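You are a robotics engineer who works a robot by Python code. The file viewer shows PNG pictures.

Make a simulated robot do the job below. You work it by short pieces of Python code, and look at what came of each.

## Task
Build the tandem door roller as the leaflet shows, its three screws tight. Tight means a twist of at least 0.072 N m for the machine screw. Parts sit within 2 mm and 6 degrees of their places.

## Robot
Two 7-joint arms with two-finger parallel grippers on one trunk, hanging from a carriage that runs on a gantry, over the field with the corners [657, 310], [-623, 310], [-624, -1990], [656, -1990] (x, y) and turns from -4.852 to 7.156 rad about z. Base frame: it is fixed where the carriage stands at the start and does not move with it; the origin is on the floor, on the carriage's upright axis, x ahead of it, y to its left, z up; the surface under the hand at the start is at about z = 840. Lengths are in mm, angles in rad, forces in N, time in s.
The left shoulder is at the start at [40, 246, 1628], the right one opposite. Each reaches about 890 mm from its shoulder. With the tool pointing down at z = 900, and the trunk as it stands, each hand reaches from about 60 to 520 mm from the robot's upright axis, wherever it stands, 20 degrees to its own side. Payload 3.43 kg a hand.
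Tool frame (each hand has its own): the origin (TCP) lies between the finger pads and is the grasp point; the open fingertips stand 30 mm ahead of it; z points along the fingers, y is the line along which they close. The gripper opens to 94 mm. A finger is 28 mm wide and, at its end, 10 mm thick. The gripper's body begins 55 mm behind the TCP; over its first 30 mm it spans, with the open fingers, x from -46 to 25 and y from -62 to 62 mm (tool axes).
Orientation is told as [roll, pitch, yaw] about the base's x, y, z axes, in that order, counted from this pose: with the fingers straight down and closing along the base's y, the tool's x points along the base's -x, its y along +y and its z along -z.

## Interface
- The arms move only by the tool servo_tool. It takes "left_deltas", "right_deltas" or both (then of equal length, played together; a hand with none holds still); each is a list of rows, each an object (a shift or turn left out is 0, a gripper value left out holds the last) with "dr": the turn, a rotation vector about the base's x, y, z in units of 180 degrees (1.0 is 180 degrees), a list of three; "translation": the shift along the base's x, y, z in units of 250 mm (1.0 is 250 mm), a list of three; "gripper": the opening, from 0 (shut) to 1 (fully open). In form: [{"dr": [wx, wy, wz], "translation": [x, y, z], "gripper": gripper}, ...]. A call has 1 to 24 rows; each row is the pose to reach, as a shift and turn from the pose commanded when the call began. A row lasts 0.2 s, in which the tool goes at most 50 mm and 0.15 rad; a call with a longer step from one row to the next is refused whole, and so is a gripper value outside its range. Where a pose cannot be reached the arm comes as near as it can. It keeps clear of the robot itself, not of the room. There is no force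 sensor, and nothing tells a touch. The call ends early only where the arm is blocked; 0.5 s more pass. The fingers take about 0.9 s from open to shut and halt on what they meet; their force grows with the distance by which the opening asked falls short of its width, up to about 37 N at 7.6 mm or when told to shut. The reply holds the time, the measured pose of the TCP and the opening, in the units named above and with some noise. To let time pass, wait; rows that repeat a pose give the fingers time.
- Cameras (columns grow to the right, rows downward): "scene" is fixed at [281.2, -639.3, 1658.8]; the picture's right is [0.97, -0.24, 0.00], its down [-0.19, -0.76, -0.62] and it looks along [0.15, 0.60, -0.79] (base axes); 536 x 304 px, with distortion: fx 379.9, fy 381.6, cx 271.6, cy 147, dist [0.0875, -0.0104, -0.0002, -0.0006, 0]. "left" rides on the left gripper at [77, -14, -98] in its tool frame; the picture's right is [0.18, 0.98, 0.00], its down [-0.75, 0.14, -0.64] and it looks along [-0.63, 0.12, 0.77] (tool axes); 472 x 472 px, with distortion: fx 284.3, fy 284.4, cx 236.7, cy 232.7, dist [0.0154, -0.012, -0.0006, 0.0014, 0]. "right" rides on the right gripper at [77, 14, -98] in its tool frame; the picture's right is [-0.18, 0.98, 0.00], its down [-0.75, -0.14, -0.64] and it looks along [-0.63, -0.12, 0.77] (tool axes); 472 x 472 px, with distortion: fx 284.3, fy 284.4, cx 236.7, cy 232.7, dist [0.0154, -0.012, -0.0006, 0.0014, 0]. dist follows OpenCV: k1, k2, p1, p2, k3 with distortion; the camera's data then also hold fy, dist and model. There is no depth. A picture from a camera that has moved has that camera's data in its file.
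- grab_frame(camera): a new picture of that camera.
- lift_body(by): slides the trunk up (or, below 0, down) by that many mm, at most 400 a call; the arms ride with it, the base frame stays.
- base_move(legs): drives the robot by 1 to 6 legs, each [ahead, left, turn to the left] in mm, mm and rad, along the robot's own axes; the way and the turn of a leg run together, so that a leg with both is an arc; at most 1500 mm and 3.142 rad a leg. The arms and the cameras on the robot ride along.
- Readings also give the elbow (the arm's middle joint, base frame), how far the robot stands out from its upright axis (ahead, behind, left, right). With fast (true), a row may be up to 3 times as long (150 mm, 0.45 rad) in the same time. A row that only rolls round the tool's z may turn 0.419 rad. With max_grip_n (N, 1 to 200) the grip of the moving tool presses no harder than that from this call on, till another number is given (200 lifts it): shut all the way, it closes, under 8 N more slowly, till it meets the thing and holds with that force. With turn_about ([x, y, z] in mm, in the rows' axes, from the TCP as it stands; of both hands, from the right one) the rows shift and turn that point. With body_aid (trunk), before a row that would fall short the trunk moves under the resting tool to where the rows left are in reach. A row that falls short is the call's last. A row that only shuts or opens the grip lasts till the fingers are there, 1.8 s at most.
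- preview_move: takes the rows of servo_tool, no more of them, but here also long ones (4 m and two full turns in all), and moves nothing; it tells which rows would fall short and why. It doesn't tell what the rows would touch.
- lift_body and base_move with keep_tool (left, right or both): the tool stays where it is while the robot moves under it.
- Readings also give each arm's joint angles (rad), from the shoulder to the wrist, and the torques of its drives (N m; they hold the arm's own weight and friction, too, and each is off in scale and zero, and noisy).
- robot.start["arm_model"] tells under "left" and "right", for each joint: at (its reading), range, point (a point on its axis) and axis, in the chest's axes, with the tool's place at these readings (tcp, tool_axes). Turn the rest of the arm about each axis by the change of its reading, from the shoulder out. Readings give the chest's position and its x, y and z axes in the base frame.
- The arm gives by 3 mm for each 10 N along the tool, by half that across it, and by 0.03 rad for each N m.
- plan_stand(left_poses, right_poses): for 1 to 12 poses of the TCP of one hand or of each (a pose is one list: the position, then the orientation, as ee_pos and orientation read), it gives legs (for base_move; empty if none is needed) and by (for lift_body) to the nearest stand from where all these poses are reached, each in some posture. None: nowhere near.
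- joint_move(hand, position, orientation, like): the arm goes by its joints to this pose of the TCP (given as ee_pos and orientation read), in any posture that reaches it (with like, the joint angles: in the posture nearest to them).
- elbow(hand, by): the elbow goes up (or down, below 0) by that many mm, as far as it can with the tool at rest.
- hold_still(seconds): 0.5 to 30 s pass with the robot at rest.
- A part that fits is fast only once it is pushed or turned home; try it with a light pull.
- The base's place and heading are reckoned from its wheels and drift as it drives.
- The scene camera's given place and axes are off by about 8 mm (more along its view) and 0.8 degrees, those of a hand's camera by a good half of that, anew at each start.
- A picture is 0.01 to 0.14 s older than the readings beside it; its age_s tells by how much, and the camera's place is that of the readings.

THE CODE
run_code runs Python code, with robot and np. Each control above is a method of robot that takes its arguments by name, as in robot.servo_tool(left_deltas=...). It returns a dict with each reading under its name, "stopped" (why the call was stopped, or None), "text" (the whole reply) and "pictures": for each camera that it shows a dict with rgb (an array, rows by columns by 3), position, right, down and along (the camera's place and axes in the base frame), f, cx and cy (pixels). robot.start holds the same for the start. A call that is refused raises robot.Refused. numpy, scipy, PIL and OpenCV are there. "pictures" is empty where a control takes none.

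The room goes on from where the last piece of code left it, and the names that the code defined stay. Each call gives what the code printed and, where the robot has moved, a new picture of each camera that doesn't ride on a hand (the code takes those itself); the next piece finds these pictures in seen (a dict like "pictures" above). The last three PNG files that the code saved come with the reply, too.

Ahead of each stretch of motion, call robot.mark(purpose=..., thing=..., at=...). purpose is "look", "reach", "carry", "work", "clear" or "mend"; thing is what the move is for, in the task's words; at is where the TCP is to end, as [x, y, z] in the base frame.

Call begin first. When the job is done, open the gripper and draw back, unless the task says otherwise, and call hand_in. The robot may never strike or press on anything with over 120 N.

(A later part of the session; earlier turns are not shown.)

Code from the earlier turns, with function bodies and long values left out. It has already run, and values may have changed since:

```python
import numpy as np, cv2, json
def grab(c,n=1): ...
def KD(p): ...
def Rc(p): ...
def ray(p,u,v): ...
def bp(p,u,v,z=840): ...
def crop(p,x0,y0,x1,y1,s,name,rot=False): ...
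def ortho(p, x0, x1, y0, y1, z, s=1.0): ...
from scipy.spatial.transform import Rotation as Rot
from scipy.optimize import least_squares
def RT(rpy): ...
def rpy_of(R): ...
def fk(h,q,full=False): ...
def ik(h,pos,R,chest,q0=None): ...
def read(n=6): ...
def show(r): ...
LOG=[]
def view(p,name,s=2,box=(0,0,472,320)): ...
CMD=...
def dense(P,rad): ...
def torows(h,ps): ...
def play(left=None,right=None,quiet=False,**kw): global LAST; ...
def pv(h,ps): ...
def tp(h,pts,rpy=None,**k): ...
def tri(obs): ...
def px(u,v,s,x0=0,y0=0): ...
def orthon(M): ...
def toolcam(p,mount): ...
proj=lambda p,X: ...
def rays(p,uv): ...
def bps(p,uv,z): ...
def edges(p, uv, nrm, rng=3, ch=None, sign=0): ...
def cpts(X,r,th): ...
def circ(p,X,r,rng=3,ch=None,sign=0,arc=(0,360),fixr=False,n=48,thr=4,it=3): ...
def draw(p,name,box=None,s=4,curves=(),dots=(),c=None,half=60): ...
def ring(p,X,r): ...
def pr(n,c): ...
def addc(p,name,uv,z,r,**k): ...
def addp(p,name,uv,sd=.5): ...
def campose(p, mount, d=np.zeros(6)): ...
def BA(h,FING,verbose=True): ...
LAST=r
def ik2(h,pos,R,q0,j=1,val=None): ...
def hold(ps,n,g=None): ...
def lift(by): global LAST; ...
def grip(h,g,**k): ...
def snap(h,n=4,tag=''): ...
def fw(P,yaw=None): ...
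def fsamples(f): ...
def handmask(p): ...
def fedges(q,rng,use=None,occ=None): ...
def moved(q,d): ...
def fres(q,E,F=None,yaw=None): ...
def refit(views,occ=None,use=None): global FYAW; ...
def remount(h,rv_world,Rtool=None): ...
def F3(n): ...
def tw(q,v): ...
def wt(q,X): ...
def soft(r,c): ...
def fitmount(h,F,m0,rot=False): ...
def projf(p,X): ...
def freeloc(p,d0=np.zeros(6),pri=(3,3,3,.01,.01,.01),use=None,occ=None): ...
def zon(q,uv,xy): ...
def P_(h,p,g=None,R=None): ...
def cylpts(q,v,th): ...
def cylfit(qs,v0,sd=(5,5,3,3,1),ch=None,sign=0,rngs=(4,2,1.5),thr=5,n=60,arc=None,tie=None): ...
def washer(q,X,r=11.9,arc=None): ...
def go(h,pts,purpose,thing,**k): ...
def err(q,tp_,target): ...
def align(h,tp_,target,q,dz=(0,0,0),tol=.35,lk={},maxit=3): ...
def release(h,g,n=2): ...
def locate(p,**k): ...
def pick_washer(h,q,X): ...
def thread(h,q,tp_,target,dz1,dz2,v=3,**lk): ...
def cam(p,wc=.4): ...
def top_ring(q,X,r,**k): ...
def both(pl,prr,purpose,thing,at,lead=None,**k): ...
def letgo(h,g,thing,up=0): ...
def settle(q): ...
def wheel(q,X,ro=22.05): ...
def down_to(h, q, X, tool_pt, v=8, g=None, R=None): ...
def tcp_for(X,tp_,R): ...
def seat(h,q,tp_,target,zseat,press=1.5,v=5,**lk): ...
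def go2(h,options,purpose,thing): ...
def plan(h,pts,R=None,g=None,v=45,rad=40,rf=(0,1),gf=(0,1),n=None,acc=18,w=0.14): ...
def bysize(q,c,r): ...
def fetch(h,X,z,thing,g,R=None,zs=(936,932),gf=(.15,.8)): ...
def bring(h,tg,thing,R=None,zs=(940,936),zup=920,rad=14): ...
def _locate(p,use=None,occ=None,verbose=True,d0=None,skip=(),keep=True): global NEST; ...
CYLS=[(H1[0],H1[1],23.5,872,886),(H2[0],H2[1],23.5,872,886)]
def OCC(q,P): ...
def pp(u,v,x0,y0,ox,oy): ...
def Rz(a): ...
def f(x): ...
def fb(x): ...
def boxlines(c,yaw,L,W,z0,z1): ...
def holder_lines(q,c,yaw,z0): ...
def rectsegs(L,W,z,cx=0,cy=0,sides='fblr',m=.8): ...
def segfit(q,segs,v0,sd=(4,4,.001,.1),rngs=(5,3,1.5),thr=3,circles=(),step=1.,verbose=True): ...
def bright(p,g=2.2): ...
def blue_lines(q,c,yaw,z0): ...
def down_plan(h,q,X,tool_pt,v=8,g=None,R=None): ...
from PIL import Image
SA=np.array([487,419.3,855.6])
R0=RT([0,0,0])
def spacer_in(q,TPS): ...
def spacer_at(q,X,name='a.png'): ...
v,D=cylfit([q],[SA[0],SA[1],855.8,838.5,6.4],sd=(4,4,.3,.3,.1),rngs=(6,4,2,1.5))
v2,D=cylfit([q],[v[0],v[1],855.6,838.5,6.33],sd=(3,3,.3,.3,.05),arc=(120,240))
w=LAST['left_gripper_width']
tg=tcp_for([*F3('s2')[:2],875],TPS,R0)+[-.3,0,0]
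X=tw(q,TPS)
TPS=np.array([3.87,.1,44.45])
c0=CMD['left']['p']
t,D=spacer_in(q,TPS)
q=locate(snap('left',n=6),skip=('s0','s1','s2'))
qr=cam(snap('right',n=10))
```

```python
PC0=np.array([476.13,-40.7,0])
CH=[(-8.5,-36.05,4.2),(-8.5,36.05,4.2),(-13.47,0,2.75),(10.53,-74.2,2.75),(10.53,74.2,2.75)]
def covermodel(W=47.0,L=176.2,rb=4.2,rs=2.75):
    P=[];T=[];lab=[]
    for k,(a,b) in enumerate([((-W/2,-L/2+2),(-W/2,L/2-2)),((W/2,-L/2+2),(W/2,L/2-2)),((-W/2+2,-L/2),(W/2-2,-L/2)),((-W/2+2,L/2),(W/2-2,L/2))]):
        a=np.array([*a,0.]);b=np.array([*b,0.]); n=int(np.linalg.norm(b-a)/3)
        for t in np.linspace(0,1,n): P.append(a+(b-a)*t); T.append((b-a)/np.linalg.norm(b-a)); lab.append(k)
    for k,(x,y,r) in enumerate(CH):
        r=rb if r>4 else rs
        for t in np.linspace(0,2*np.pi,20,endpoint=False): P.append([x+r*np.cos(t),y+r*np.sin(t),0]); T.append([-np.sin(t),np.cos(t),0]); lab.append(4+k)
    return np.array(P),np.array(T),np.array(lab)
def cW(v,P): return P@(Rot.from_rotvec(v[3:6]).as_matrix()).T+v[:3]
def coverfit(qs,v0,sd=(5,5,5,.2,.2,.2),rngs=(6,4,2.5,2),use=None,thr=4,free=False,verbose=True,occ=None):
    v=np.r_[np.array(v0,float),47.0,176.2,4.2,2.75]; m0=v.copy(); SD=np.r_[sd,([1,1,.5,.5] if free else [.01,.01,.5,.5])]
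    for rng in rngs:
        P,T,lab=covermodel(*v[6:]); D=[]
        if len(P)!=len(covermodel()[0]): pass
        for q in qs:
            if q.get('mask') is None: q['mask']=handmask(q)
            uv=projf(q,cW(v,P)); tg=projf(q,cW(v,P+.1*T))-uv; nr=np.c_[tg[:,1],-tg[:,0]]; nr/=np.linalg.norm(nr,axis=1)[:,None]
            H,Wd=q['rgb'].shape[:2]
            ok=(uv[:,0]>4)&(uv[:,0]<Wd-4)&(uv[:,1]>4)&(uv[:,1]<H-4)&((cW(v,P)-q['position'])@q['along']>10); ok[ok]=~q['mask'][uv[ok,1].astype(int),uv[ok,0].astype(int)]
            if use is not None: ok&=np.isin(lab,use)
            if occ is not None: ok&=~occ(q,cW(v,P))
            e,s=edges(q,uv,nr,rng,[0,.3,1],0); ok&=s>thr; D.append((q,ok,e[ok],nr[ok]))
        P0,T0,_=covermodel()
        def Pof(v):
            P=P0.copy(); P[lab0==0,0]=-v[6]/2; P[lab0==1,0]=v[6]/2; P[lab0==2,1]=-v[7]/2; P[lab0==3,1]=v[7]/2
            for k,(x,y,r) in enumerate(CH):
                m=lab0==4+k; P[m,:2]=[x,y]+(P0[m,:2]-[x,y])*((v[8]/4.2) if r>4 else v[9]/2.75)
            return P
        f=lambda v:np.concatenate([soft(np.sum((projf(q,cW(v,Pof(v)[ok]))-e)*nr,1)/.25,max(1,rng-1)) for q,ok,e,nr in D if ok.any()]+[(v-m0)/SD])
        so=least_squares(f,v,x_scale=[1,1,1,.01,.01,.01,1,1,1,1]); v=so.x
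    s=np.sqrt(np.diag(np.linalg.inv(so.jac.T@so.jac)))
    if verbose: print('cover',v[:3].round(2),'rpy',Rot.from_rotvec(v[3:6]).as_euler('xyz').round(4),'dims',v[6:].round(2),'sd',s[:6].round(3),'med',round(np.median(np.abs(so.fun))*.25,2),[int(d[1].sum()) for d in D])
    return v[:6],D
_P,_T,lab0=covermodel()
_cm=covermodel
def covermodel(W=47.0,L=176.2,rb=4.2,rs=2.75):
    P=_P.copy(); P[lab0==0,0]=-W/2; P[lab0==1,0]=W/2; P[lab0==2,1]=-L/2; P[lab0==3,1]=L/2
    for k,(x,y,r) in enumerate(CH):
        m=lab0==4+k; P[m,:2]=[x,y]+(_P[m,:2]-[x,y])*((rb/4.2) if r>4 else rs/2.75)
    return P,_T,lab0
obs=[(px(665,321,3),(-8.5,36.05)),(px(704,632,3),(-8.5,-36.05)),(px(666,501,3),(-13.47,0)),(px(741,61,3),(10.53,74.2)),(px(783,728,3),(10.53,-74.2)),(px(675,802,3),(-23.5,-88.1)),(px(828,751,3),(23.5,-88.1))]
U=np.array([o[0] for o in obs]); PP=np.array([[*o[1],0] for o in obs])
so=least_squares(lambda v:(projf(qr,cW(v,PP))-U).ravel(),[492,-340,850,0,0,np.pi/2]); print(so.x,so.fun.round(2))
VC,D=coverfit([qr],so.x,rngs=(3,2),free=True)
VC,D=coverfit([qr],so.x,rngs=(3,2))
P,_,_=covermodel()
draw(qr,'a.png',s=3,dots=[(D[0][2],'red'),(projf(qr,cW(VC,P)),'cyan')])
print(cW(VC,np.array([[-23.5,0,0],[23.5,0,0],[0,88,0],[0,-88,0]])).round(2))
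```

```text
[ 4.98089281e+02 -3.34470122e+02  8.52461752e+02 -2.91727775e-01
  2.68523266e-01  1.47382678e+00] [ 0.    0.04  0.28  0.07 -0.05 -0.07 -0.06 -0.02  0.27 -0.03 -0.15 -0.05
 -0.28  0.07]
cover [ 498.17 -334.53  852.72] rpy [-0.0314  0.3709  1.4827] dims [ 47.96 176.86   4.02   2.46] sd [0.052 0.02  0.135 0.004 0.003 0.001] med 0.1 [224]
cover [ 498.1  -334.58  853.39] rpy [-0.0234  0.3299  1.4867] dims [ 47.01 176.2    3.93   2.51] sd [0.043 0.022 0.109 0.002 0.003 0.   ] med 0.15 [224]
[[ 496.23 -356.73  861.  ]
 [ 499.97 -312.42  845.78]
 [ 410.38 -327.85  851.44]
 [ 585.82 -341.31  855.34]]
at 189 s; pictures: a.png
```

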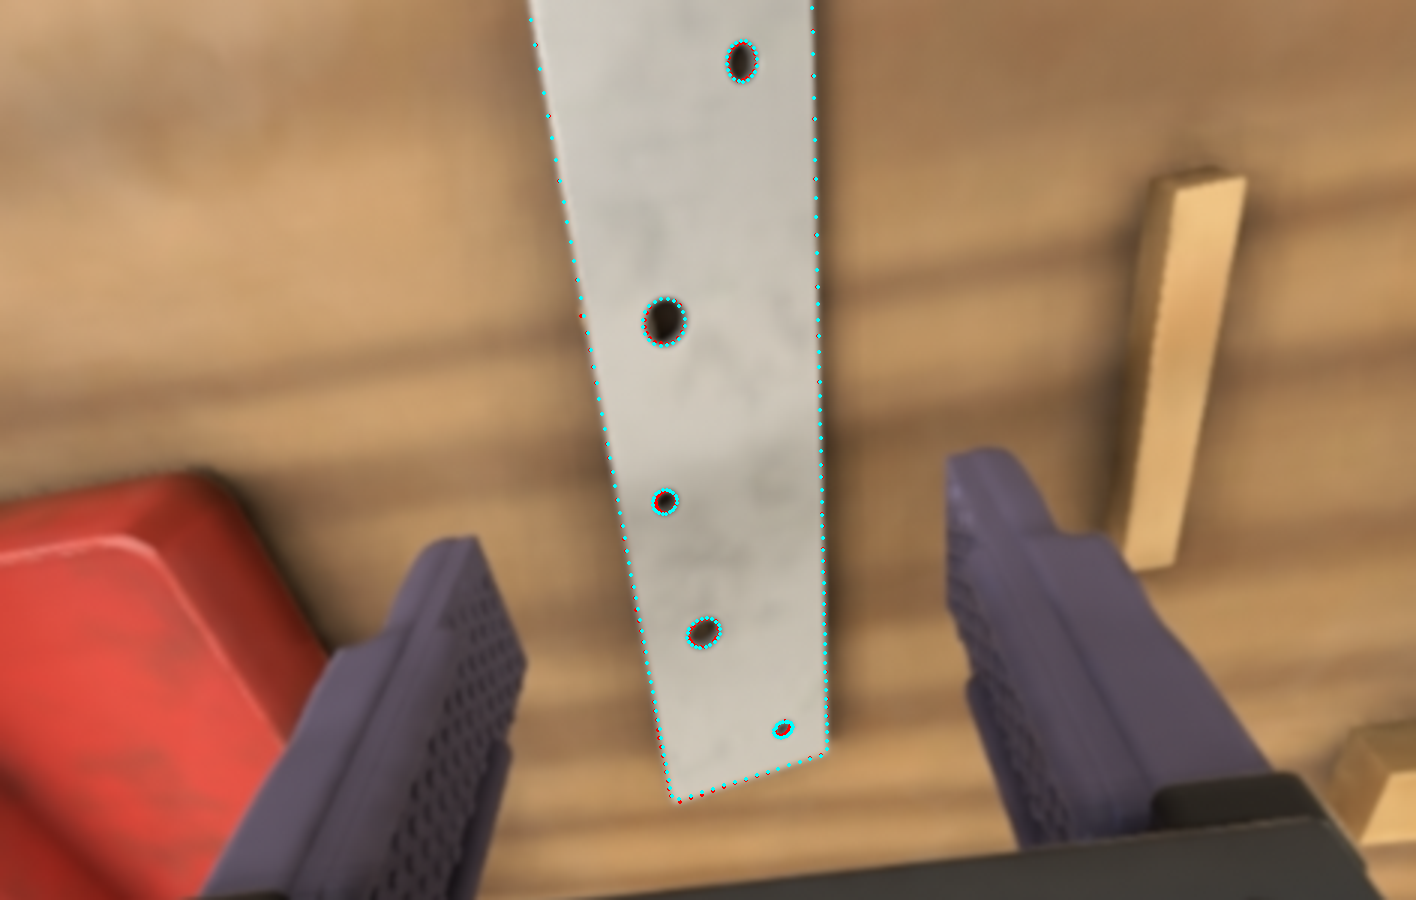

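```python
P,_,_=covermodel()
cand=[]
for p in LOG:
    try: q_=cam(p)
    except Exception as e: continue
    X=cW(VC,P); uv=projf(q_,X); d=(X-q_['position'])@q_['along']
    ok=(d>10)&(uv[:,0]>3)&(uv[:,0]<468)&(uv[:,1]>3)&(uv[:,1]<290)
    if ok.mean()>.25: cand.append(p['id']); print(p['id'],p['cam'],q_['T'].round(0),rpy_of(q_['RT']).round(2),ok.mean().round(2))
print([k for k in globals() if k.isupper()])
```

```text
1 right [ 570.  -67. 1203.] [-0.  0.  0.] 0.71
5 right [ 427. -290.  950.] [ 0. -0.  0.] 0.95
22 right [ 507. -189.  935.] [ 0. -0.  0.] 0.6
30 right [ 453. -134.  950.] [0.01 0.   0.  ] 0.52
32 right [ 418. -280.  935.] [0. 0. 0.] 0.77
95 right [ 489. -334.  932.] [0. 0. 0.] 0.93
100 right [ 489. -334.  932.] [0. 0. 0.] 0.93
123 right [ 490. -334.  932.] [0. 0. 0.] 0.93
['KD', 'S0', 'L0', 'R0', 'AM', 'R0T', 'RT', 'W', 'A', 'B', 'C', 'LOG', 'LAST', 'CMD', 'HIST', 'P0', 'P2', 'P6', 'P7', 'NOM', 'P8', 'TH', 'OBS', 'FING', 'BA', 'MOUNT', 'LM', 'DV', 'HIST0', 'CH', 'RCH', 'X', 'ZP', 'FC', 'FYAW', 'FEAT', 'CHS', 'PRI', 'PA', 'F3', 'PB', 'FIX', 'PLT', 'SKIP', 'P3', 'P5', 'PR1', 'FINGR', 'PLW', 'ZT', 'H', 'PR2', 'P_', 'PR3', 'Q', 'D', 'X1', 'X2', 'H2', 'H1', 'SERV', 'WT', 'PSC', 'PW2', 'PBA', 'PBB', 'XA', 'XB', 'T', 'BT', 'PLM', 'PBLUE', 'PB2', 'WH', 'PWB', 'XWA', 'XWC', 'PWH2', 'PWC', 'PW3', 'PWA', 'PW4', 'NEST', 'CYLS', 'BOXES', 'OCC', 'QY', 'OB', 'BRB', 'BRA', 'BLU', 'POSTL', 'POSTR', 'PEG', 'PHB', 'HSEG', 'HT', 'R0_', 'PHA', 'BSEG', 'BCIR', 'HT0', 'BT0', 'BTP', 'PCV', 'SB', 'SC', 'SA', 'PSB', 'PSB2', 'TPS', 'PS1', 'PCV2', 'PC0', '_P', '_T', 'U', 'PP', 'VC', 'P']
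at 189 s; pictures: none, as the robot has not moved
```

```python
qs=[cam(LOG[i]) for i in (5,32,22,123)]
for q_ in qs:
    coverfit([q_],VC,rngs=(5,3,2),free=True)
VC2,D=coverfit(qs,VC,rngs=(5,3,2),free=True)
print(cW(VC2,np.array([[-23.5,0,0],[23.5,0,0],[0,88,0],[0,-88,0]])).round(2))
ims=[]
for q_,d in zip(qs,D):
    ims.append(draw(q_,None,s=2,dots=[(d[2],'red')]))
W_=Image.new('RGB',(1888,1200))
for i,im in enumerate(ims): W_.paste(im,((i%2)*944,(i//2)*600))
W_.save('a.png')
s=robot.grab_frame(camera='scene')['pictures']['scene']
Image.fromarray(s['rgb'][205:285,280:400]).resize((1200,800),Image.BICUBIC).save('b.png')
```

```text
cover [ 497.38 -335.64  853.01] rpy [-0.0326  0.3588  1.4816] dims [ 47.54 176.6    3.82   2.23] sd [0.198 0.09  0.316 0.006 0.004 0.001] med 0.09 [234]
cover [ 500.1  -335.68  850.76] rpy [-0.0356  0.3534  1.4838] dims [ 48.03 176.83   4.2    2.15] sd [0.592 0.419 1.345 0.018 0.01  0.002] med 0.05 [100]
cover [ 498.19 -335.9   852.45] rpy [-0.0324  0.3647  1.485 ] dims [ 47.64 176.82   4.     2.4 ] sd [0.246 0.527 0.609 0.007 0.006 0.003] med 0.07 [143]
cover [ 498.17 -334.53  852.72] rpy [-0.0314  0.3708  1.4827] dims [ 47.96 176.86   4.02   2.45] sd [0.052 0.02  0.135 0.004 0.003 0.001] med 0.1 [224]
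cover [ 497.46 -334.54  854.01] rpy [-0.0245  0.3651  1.4838] dims [ 47.38 176.87   3.97   2.4 ] sd [0.037 0.02  0.043 0.001 0.002 0.   ] med 0.25 [234, 100, 140, 224]
[[ 495.56 -356.41  862.4 ]
 [ 499.37 -312.68  845.62]
 [ 409.76 -327.67  852.  ]
 [ 585.17 -341.42  856.02]]
at 189 s; pictures: a.png, b.png
```

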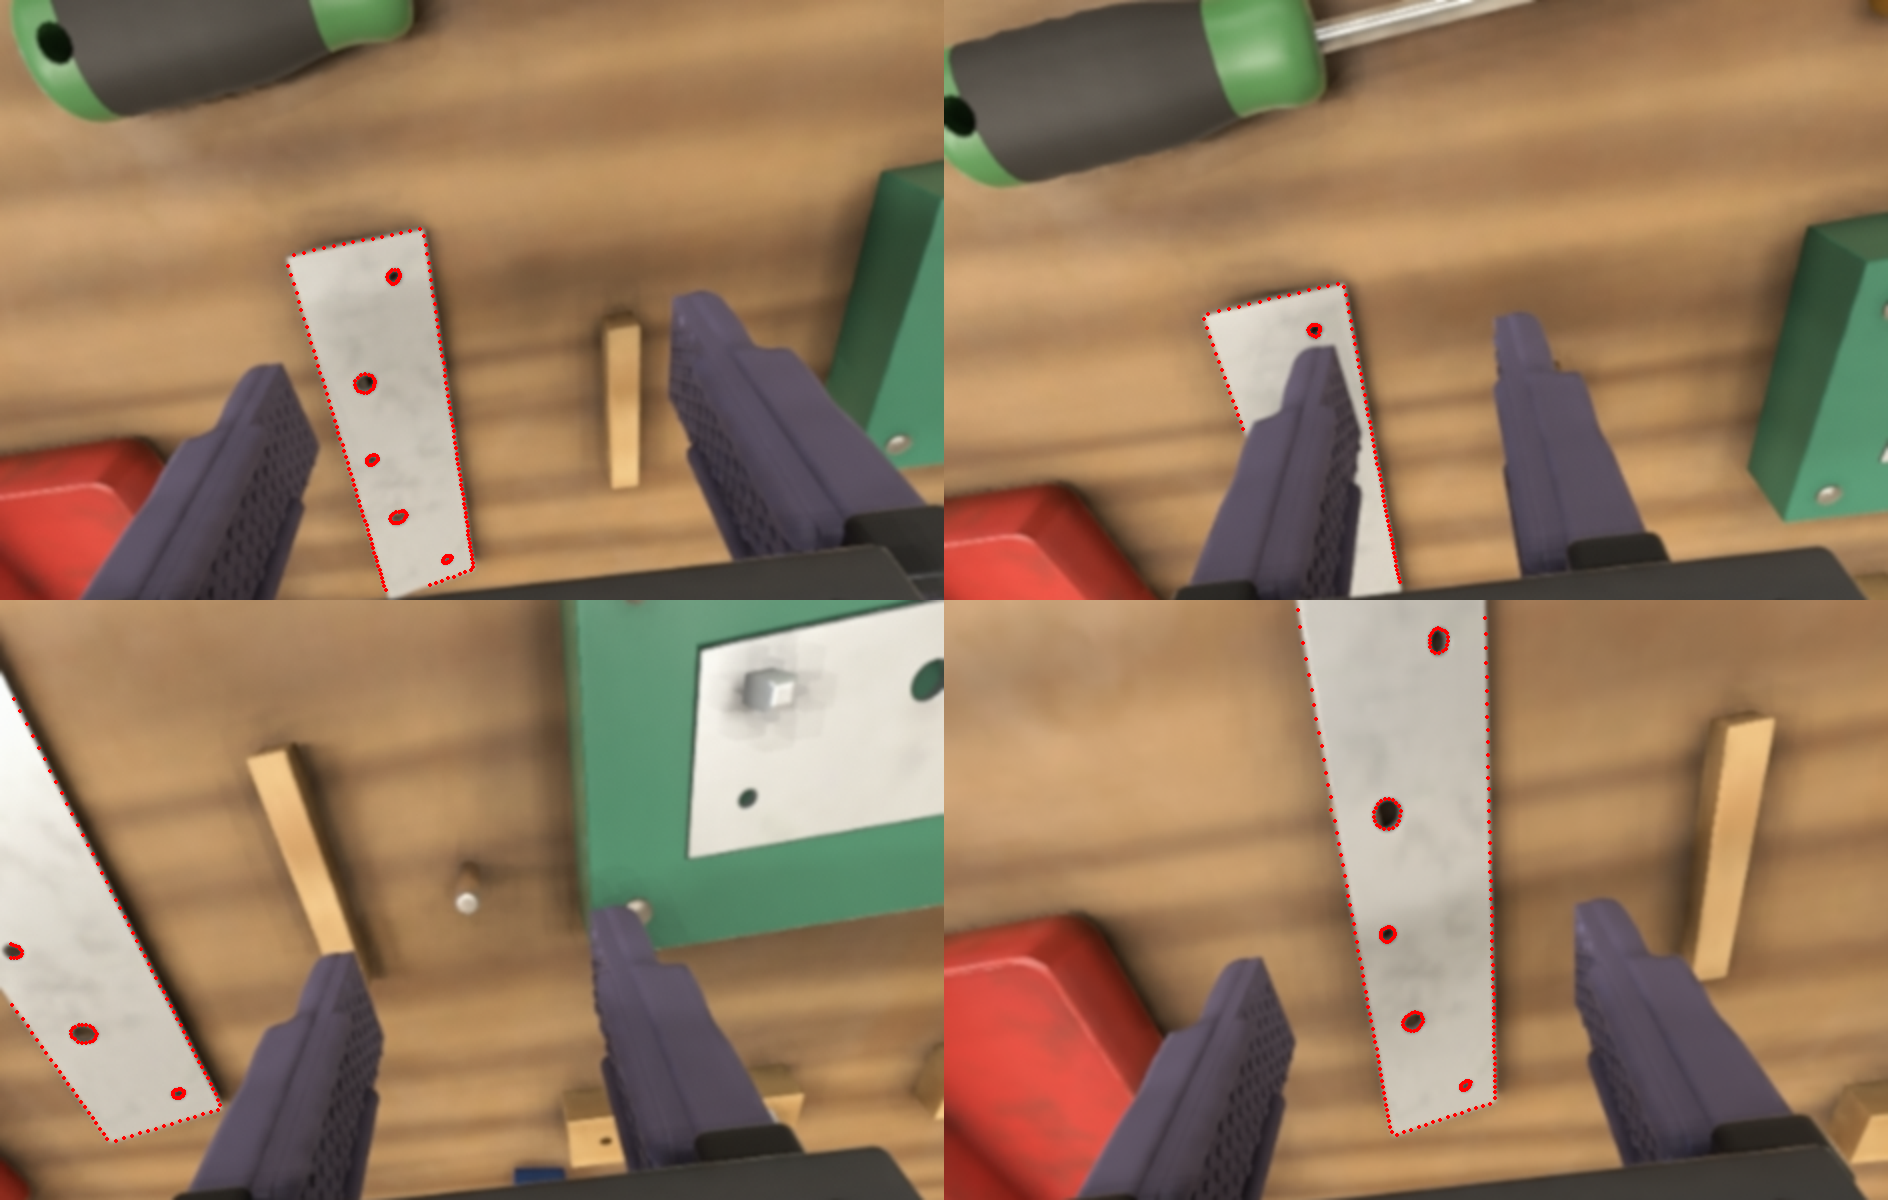

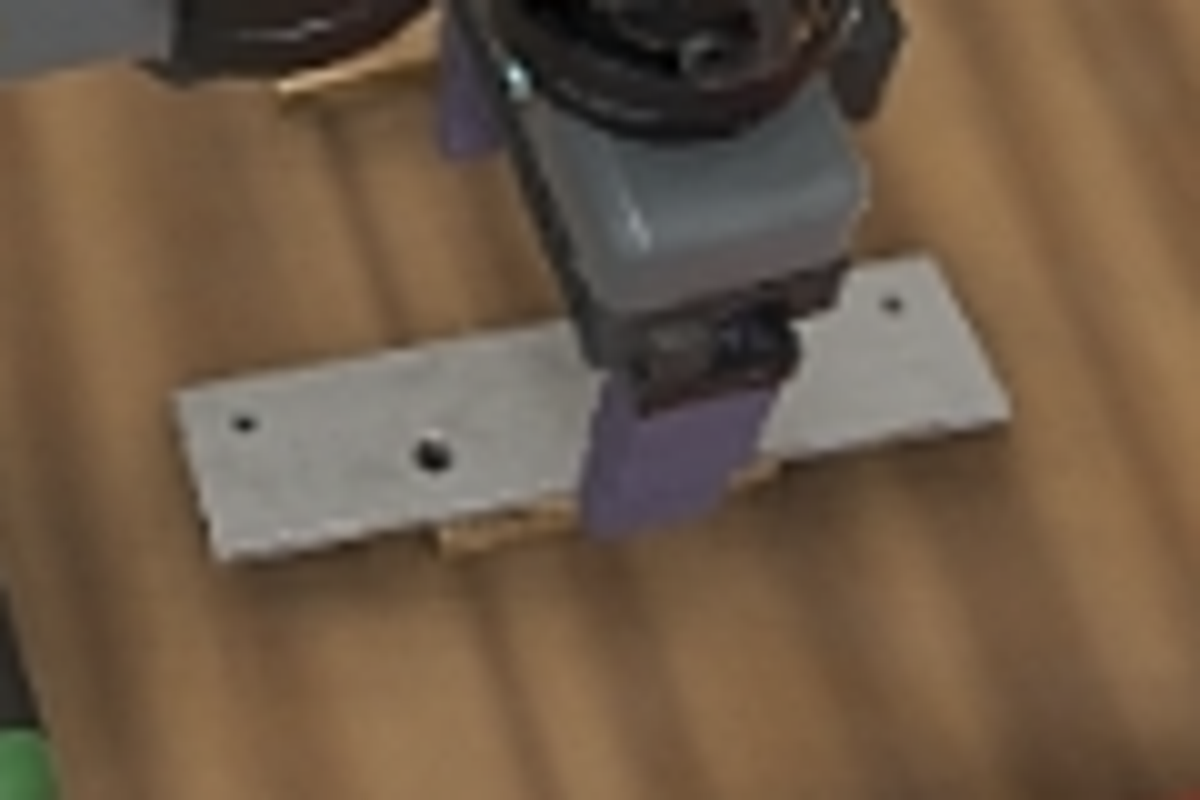

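```python
q5,q32,q22,q123=qs
for nm,o in dict(nl=[(q5,*px(610,325,2)),(q22,*px(249,760-600,2)),(q123,*px(1176,192,3))],nr=[(q5,*px(638,324,2)),(q22,*px(286,750-600,2)),(q123,*px(1246,178,3))],fl=[(q5,*px(611,489,2)),(q123,*px(1123,573,3))],fr=[(q5,*px(639,486,2)),(q123,*px(1173,564,3))]).items():
    print(nm,*[np.round(a,1) for a in tri(o)])
print('stick corner',bp(q123,*px(580,316,3),853))
draw(bright(q123,1.3),'a.png',s=8,box=(160,60,300,230))
VC=np.r_[498.1,-334.8,852.8,Rot.from_euler('xyz',[-.032,.366,1.483]).as_rotvec()]
RC=Rot.from_rotvec(VC[3:]).as_matrix()
RG=np.c_[RC[:,1],RC[:,0],-RC[:,2]]; print(RG.round(3),np.linalg.det(RG),rpy_of(RG))
Tg=tcp_for(VC[:3],[0,0,27.7],RG); print(Tg)
print(pv('right',plan('right',[Tg-RG[:,2]*25,Tg],R=RG,rf=(0,.6),rad=10)))
for i in (3,4,6,7,8): print(i,LOG[i]['cam'],cam(LOG[i])['T'].round(),rpy_of(cam(LOG[i])['RT']).round(2))
```

```text
nl [ 456.5 -245.7  850.4] [1.6 1.1 0.8]
nr [ 456.5 -234.8  851.5] [1.  0.2 0.9]
fl [ 533.3 -247.3  855.9] [0.7 0.7]
fr [ 534.9 -234.9  853.8] [0.1 0.1]
stick corner [ 458.06506023 -355.91227232  853.        ]
[[-0.997  0.082  0.001]
 [ 0.076  0.93  -0.359]
 [-0.03  -0.358 -0.933]] 0.9999999999999999 [-0.36617116 -0.02987987 -0.07634065]
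[ 498.08595914 -324.85216301  878.65208584]
every row is in reach
3 right [ 568.  -68. 1028.] [-0.    0.   -0.01]
4 left [ 734.   10. 1100.] [-0.   -0.45 -0.  ]
6 left [478.  -3. 985.] [ 0.  0. -0.]
7 left [433. 114. 965.] [ 0. -0.  0.]
8 left [391. 239. 923.] [0. 0. 0.]
at 189 s; pictures: scene, a.png
```

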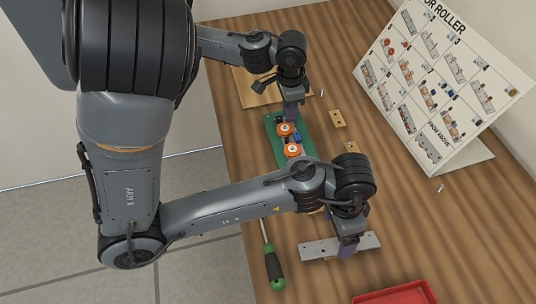

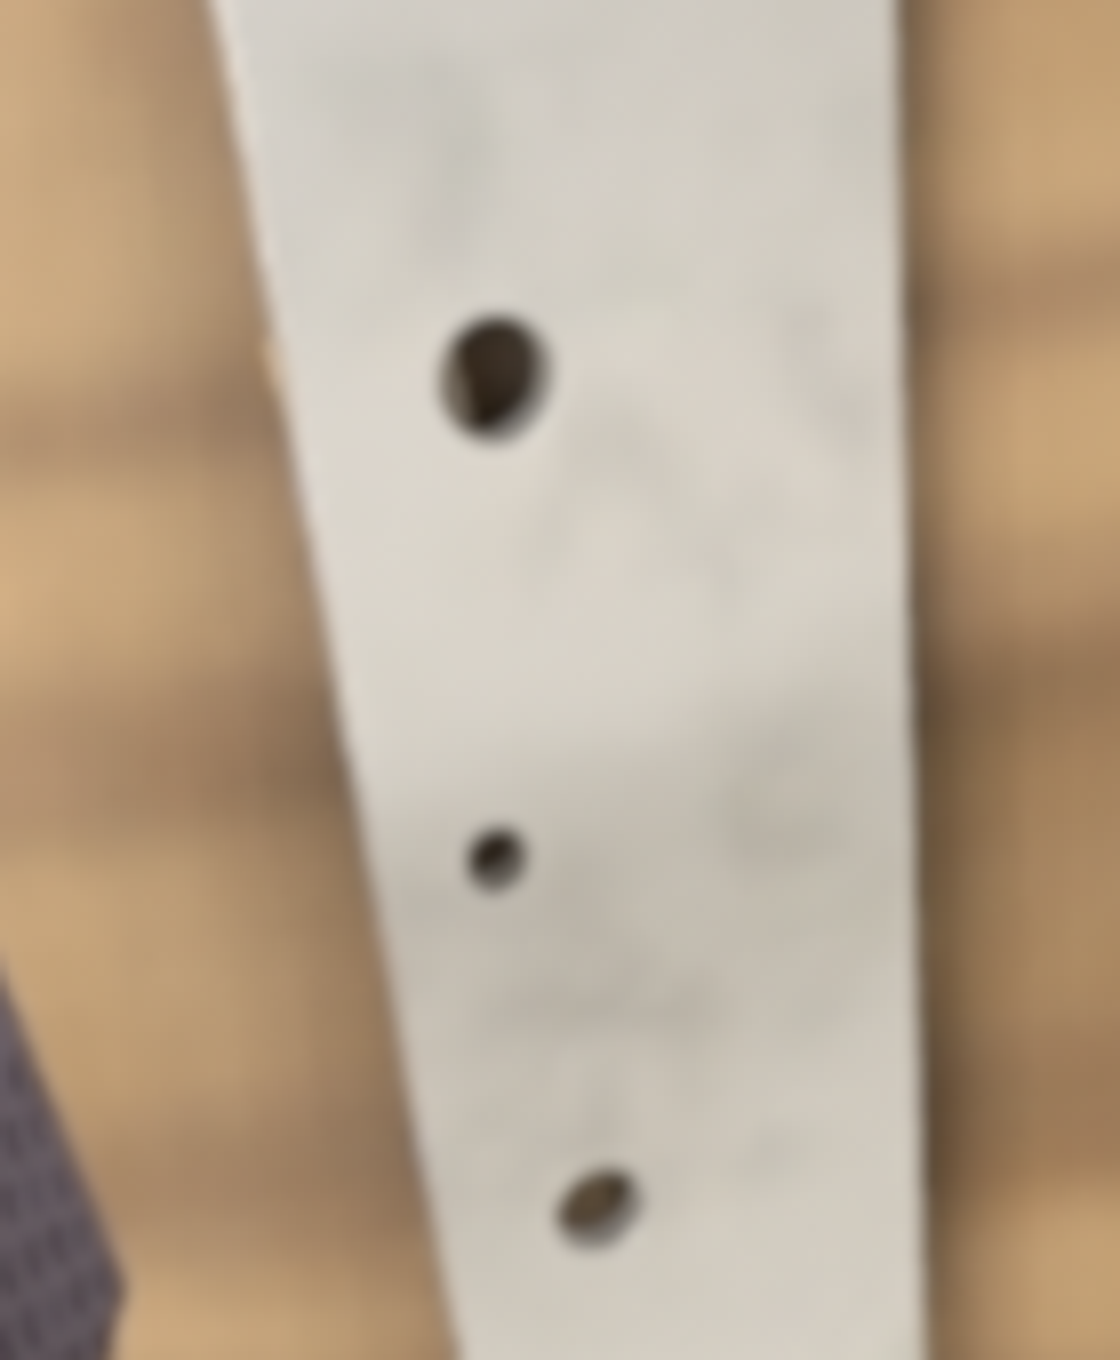

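```python
SRA=np.array([618.5,127.5,865.]); SRC=np.array([628,-83,890.])
ims=[]
for X in (SRA,SRC):
    rows=[]
    for p in LOG:
        q_=cam(p); uv=projf(q_,X-[0,0,13])[0]; d=(X-q_['position'])@q_['along']
        if d>10 and 15<uv[0]<457 and 15<uv[1]<300 and not handmask(q_)[int(uv[1]),int(uv[0])]: rows.append((round(d),p['id'],p['cam']))
    rows.sort(); print(rows[:14])
    for d,i,_ in rows[:1]+rows[2:8:2]:
        q_=cam(LOG[i]); ims.append(draw(q_,None,s=8,c=projf(q_,X-[0,0,13])[0],half=28,curves=[(projf(q_,np.array([X,X-[0,0,26.5]])),'red'),(ring(q_,X,4.5),'red')]))
W_=Image.new('RGB',(448*4,360*2))
for i,im in enumerate(ims): W_.paste(im,((i%4)*448,(i//4)*360))
W_.save('a.png')
```

```text
[(108, 77, 'left'), (108, 78, 'left'), (122, 76, 'left'), (166, 102, 'left'), (203, 51, 'left'), (204, 90, 'left'), (290, 2, 'left'), (315, 6, 'left'), (388, 1, 'right'), (535, 0, 'left')]
[(268, 3, 'right'), (276, 6, 'left'), (400, 1, 'right')]
at 189 s; pictures: a.png
```

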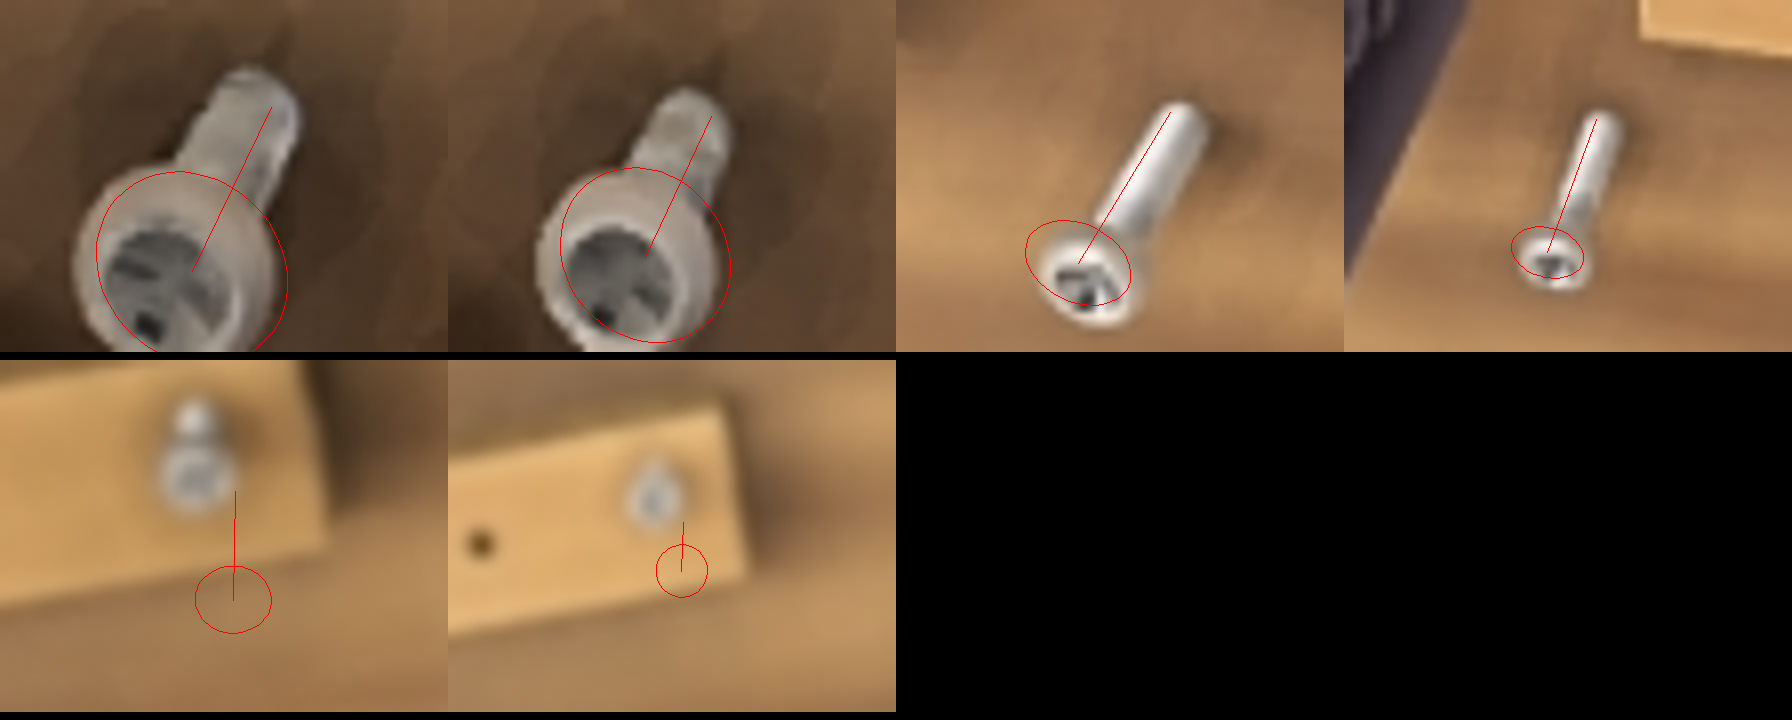

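```python
RG=RT([-.30,-.028,-.078])
Tg=VC[:3]+RG@np.array([0,0,-25.4]); print(Tg, Tg+RG@[0,23.5,31])
c=CMD['left']['p']
pl=plan('left',[[c[0],c[1],940],[620.5,127.2,934],[620.5,127.2,908]],rad=12,g=.24,gf=(.3,.8))
pre=Tg-RG[:,2]*13
prr=plan('right',[Tg-RG[:,2]*35,pre],R=RG,rf=(0,.75),rad=14,g=.62,gf=(.1,.9),v=14)
print(len(pl),len(prr))
both(pl,prr,'reach','cover plate',pre)
qr=cam(snap('right',n=6)); PCV3=qr
VC3,D=coverfit([qr],VC,rngs=(5,3,2),free=True)
Rr=qr['RT'].T@Rot.from_rotvec(VC3[3:]).as_matrix(); print('in tool',wt(qr,VC3[:3]).round(2)); print(Rr.round(3))
draw(qr,'a.png',s=3,dots=[(D[0][2],'red')])
ql=cam(snap('left',n=6)); PSA=ql; view(ql,'b.png',s=3)
```

```text
[ 498.00761012 -327.26367376  877.05603535] [ 500.06356184 -314.09455419  840.51020998]
7 5
t190.5 left cmd [620.5 127.2 908. ] err [-0.3 -1.1 -0.3] rot [-0.    -0.001 -0.003] w 22.7 q [0.005, 0.021, -0.183, 1.672, 0.211, -1.676, -0.024] chest 1430.7
t190.5 right cmd [ 498.  -323.4  889.5] err [-0.9  0.8  0. ] rot [-0.002 -0.004  0.004] w 58.1 q [-0.201, 0.463, -0.543, 1.923, 0.257, -1.676, 0.445] chest 1430.7
cover [ 498.78 -335.63  852.33] rpy [-0.0373  0.3649  1.4831] dims [ 47.45 176.29   4.19   2.54] sd [0.052 0.052 0.11  0.003 0.003 0.001] med 0.1 [209]
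in tool [-1.31 -1.2  39.32]
[[-0.001  1.     0.004]
 [ 0.998  0.001  0.064]
 [ 0.064  0.004 -0.998]]
at 190 s; pictures: scene, a.png, b.png
```

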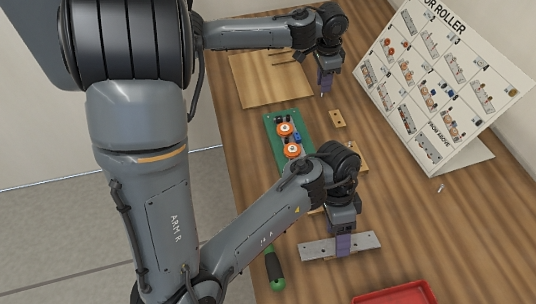

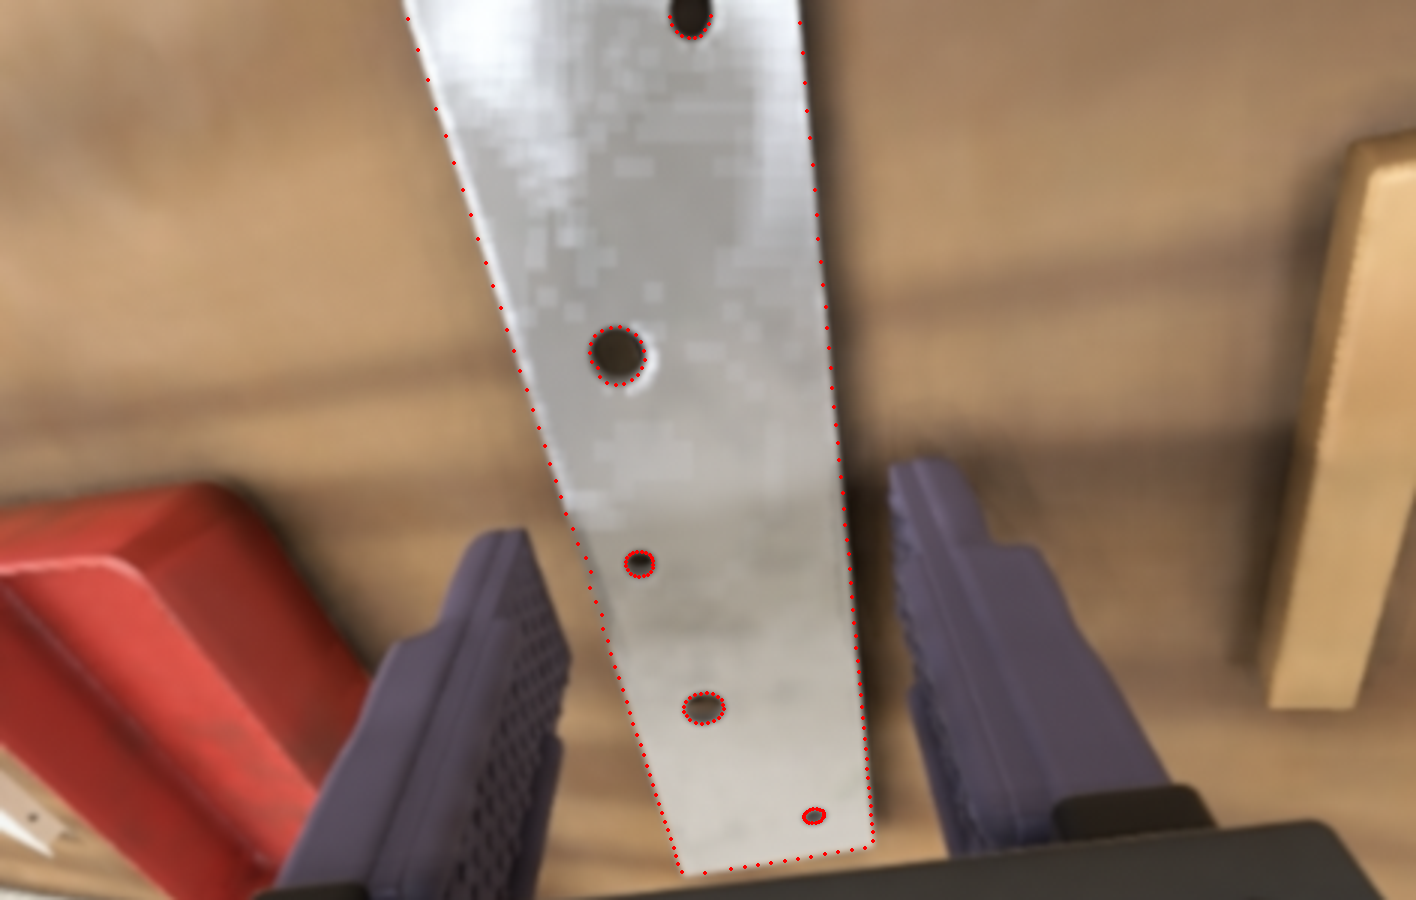

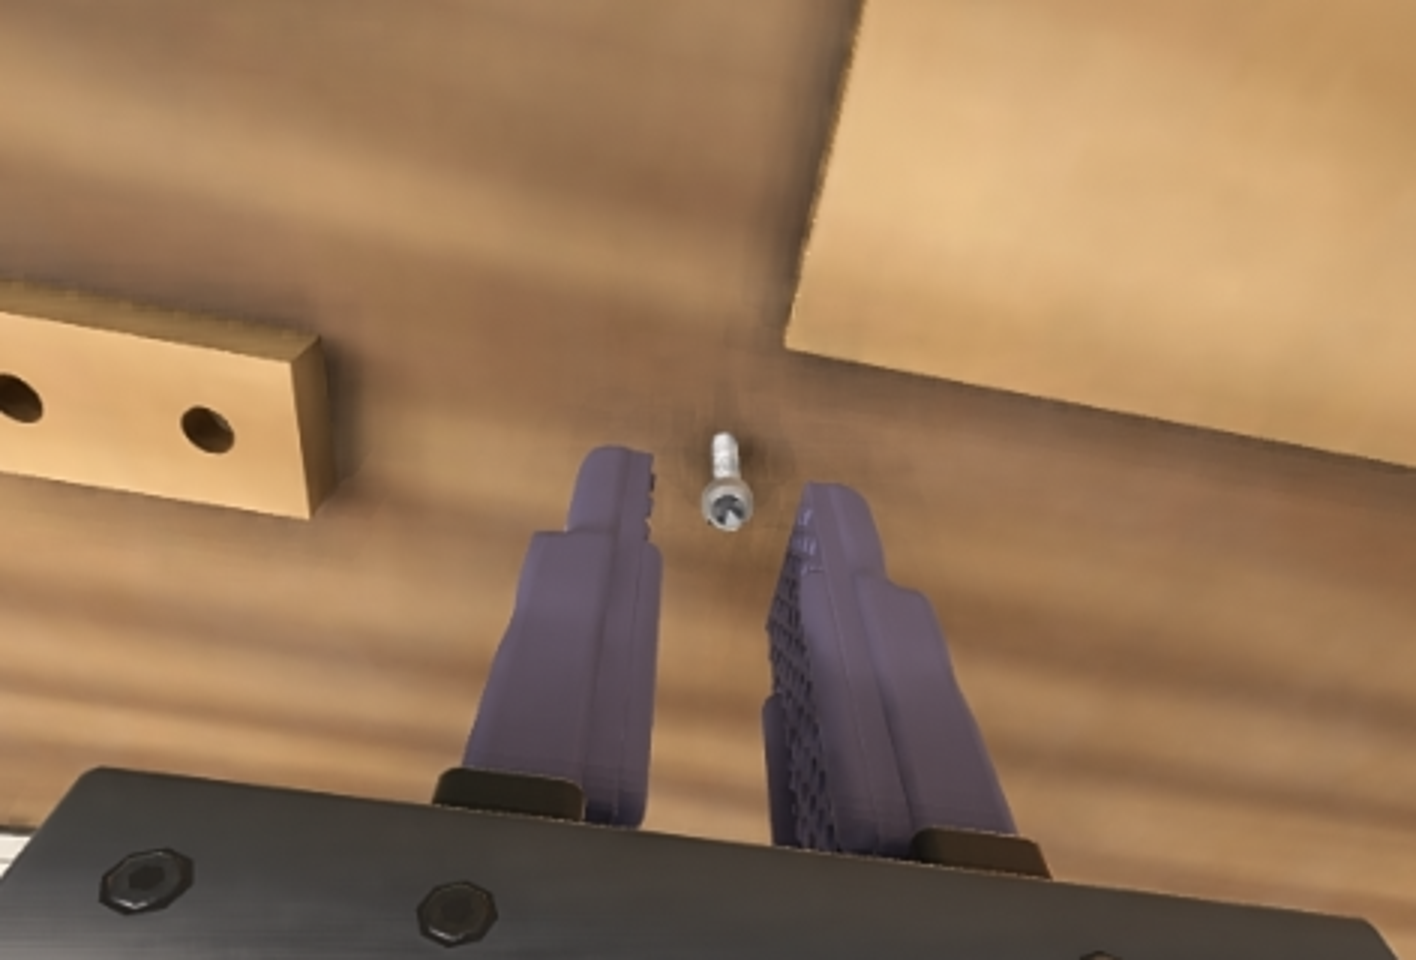

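```python
d=qr['RT']@(wt(qr,VC3[:3])-np.array([-.4,-.3,25.5])); c0=CMD['right']['p']; ax=RG[:,2]
lat=d-ax*(d@ax)
robot.mark(purpose='reach',thing='cover plate',at=[float(x) for x in c0+d])
play(right=plan('right',[c0+lat+ax*(d@ax)*.4,c0+d],v=6,rad=3,g=.57,gf=(0,.5)))
qr=cam(snap('right',n=6))
VC4,D=coverfit([qr],VC3,rngs=(4,3,2),free=True)
Rr=qr['RT'].T@Rot.from_rotvec(VC4[3:]).as_matrix(); print('in tool',wt(qr,VC4[:3]).round(2)); print(Rr.round(3))
print('low tip',tw(qr,[0,26.8,31]))
draw(qr,'a.png',s=3,dots=[(D[0][2],'red')])
```

```text
t191.8 right cmd [ 498.9 -328.4  876.6] err [0.  1.7 3.8] rot [ 0.007 -0.001  0.005] w 53.3 q [-0.215, 0.442, -0.511, 1.892, 0.251, -1.641, 0.415] chest 1430.7
cover [ 498.66 -335.47  851.54] rpy [-0.0366  0.3708  1.4833] dims [ 47.48 176.2    4.2    2.56] sd [0.052 0.049 0.107 0.004 0.004 0.001] med 0.13 [183]
in tool [-0.03 -0.22 28.23]
[[-0.003  1.     0.006]
 [ 0.997  0.003  0.078]
 [ 0.078  0.007 -0.997]]
low tip [ 500.74636066 -310.47700961  841.09402692]
at 192 s; pictures: scene, a.png
```

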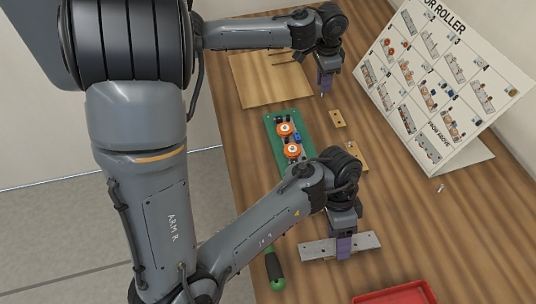

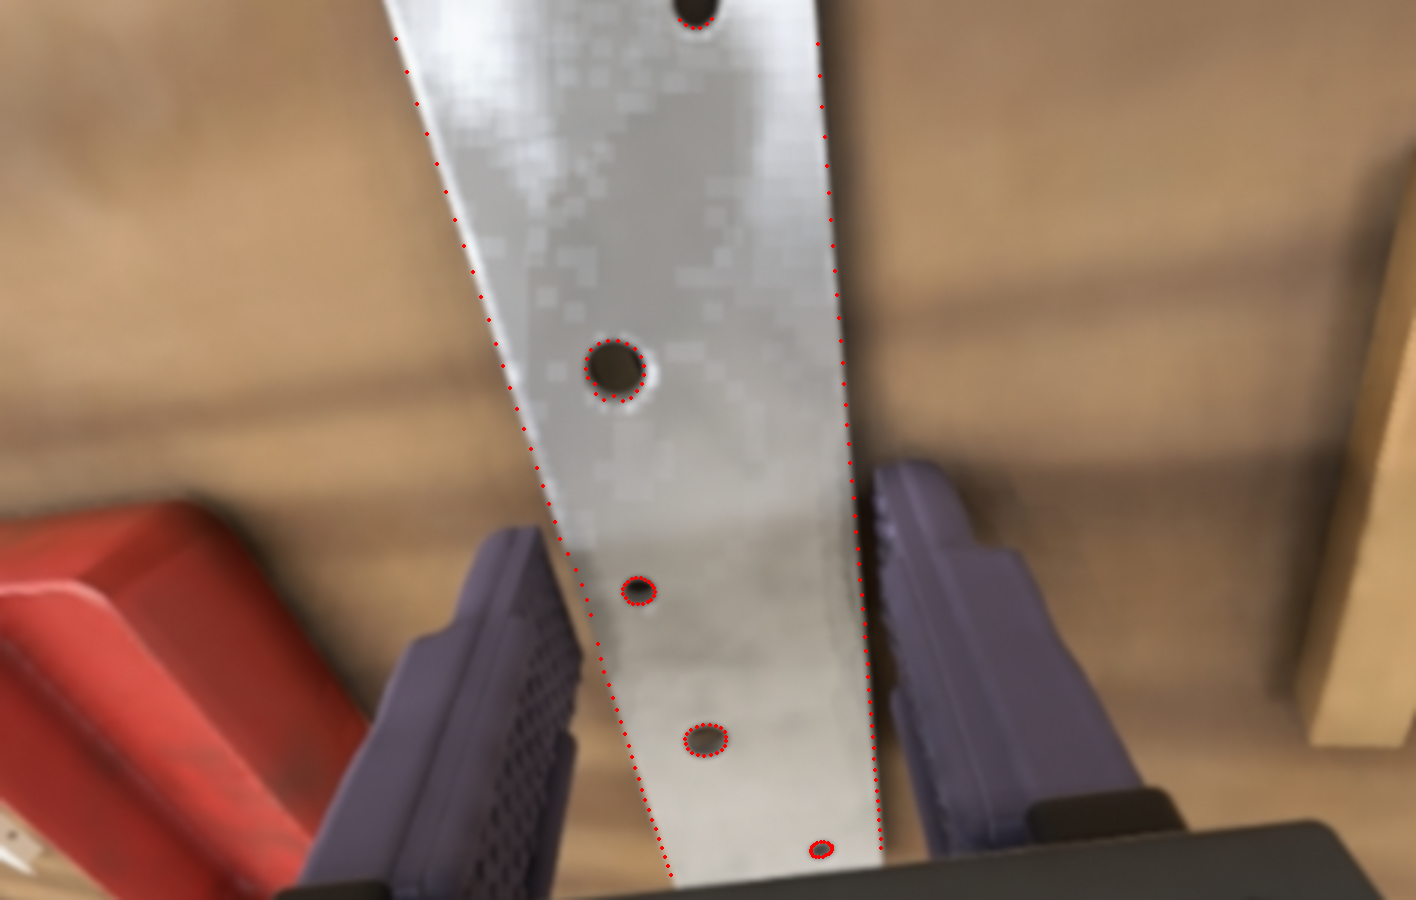

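```python
RG=RT([-.19,-.004,-.083])
XC=np.array([498.7,-335.3,852.3])
Tg=XC-RG@np.array([-.3,.27,23.6])+[0,-.6,0]; print(Tg)
c0=CMD['right']['p']
robot.mark(purpose='reach',thing='cover plate',at=[float(x) for x in Tg])
Rm=RT([-.245,-.016,-.08])
play(right=[P_('right',(c0+Tg)/2+[0,.5,3.5],R=Rm),P_('right',Tg+[0,.3,2],R=RG),P_('right',Tg,R=RG)])
qr=cam(snap('right',n=6))
VC4,D=coverfit([qr],VC3,rngs=(4,3,2),free=True)
Rr=qr['RT'].T@Rot.from_rotvec(VC4[3:]).as_matrix(); print('in tool',wt(qr,VC4[:3]).round(2)); print(Rr.round(3))
draw(qr,'a.png',s=3,dots=[(D[0][2],'red')])
```

```text
[ 498.6559808  -331.68992855  875.52490604]
t192.7 right cmd [ 498.7 -331.7  875.5] err [0.6 0.5 0.8] rot [-0.005 -0.003 -0.001] w 53.7 q [-0.297, 0.302, -0.316, 1.899, 0.225, -1.6, 0.243] chest 1430.7
cover [ 498.77 -335.51  852.69] rpy [-0.0387  0.3423  1.4831] dims [ 47.27 176.2    4.21   2.62] sd [0.049 0.037 0.114 0.005 0.005 0.001] med 0.09 [162]
in tool [-0.45  0.28 24.12]
[[-0.001  1.     0.032]
 [ 0.989 -0.004  0.148]
 [ 0.148  0.031 -0.988]]
at 193 s; pictures: scene, a.png
```

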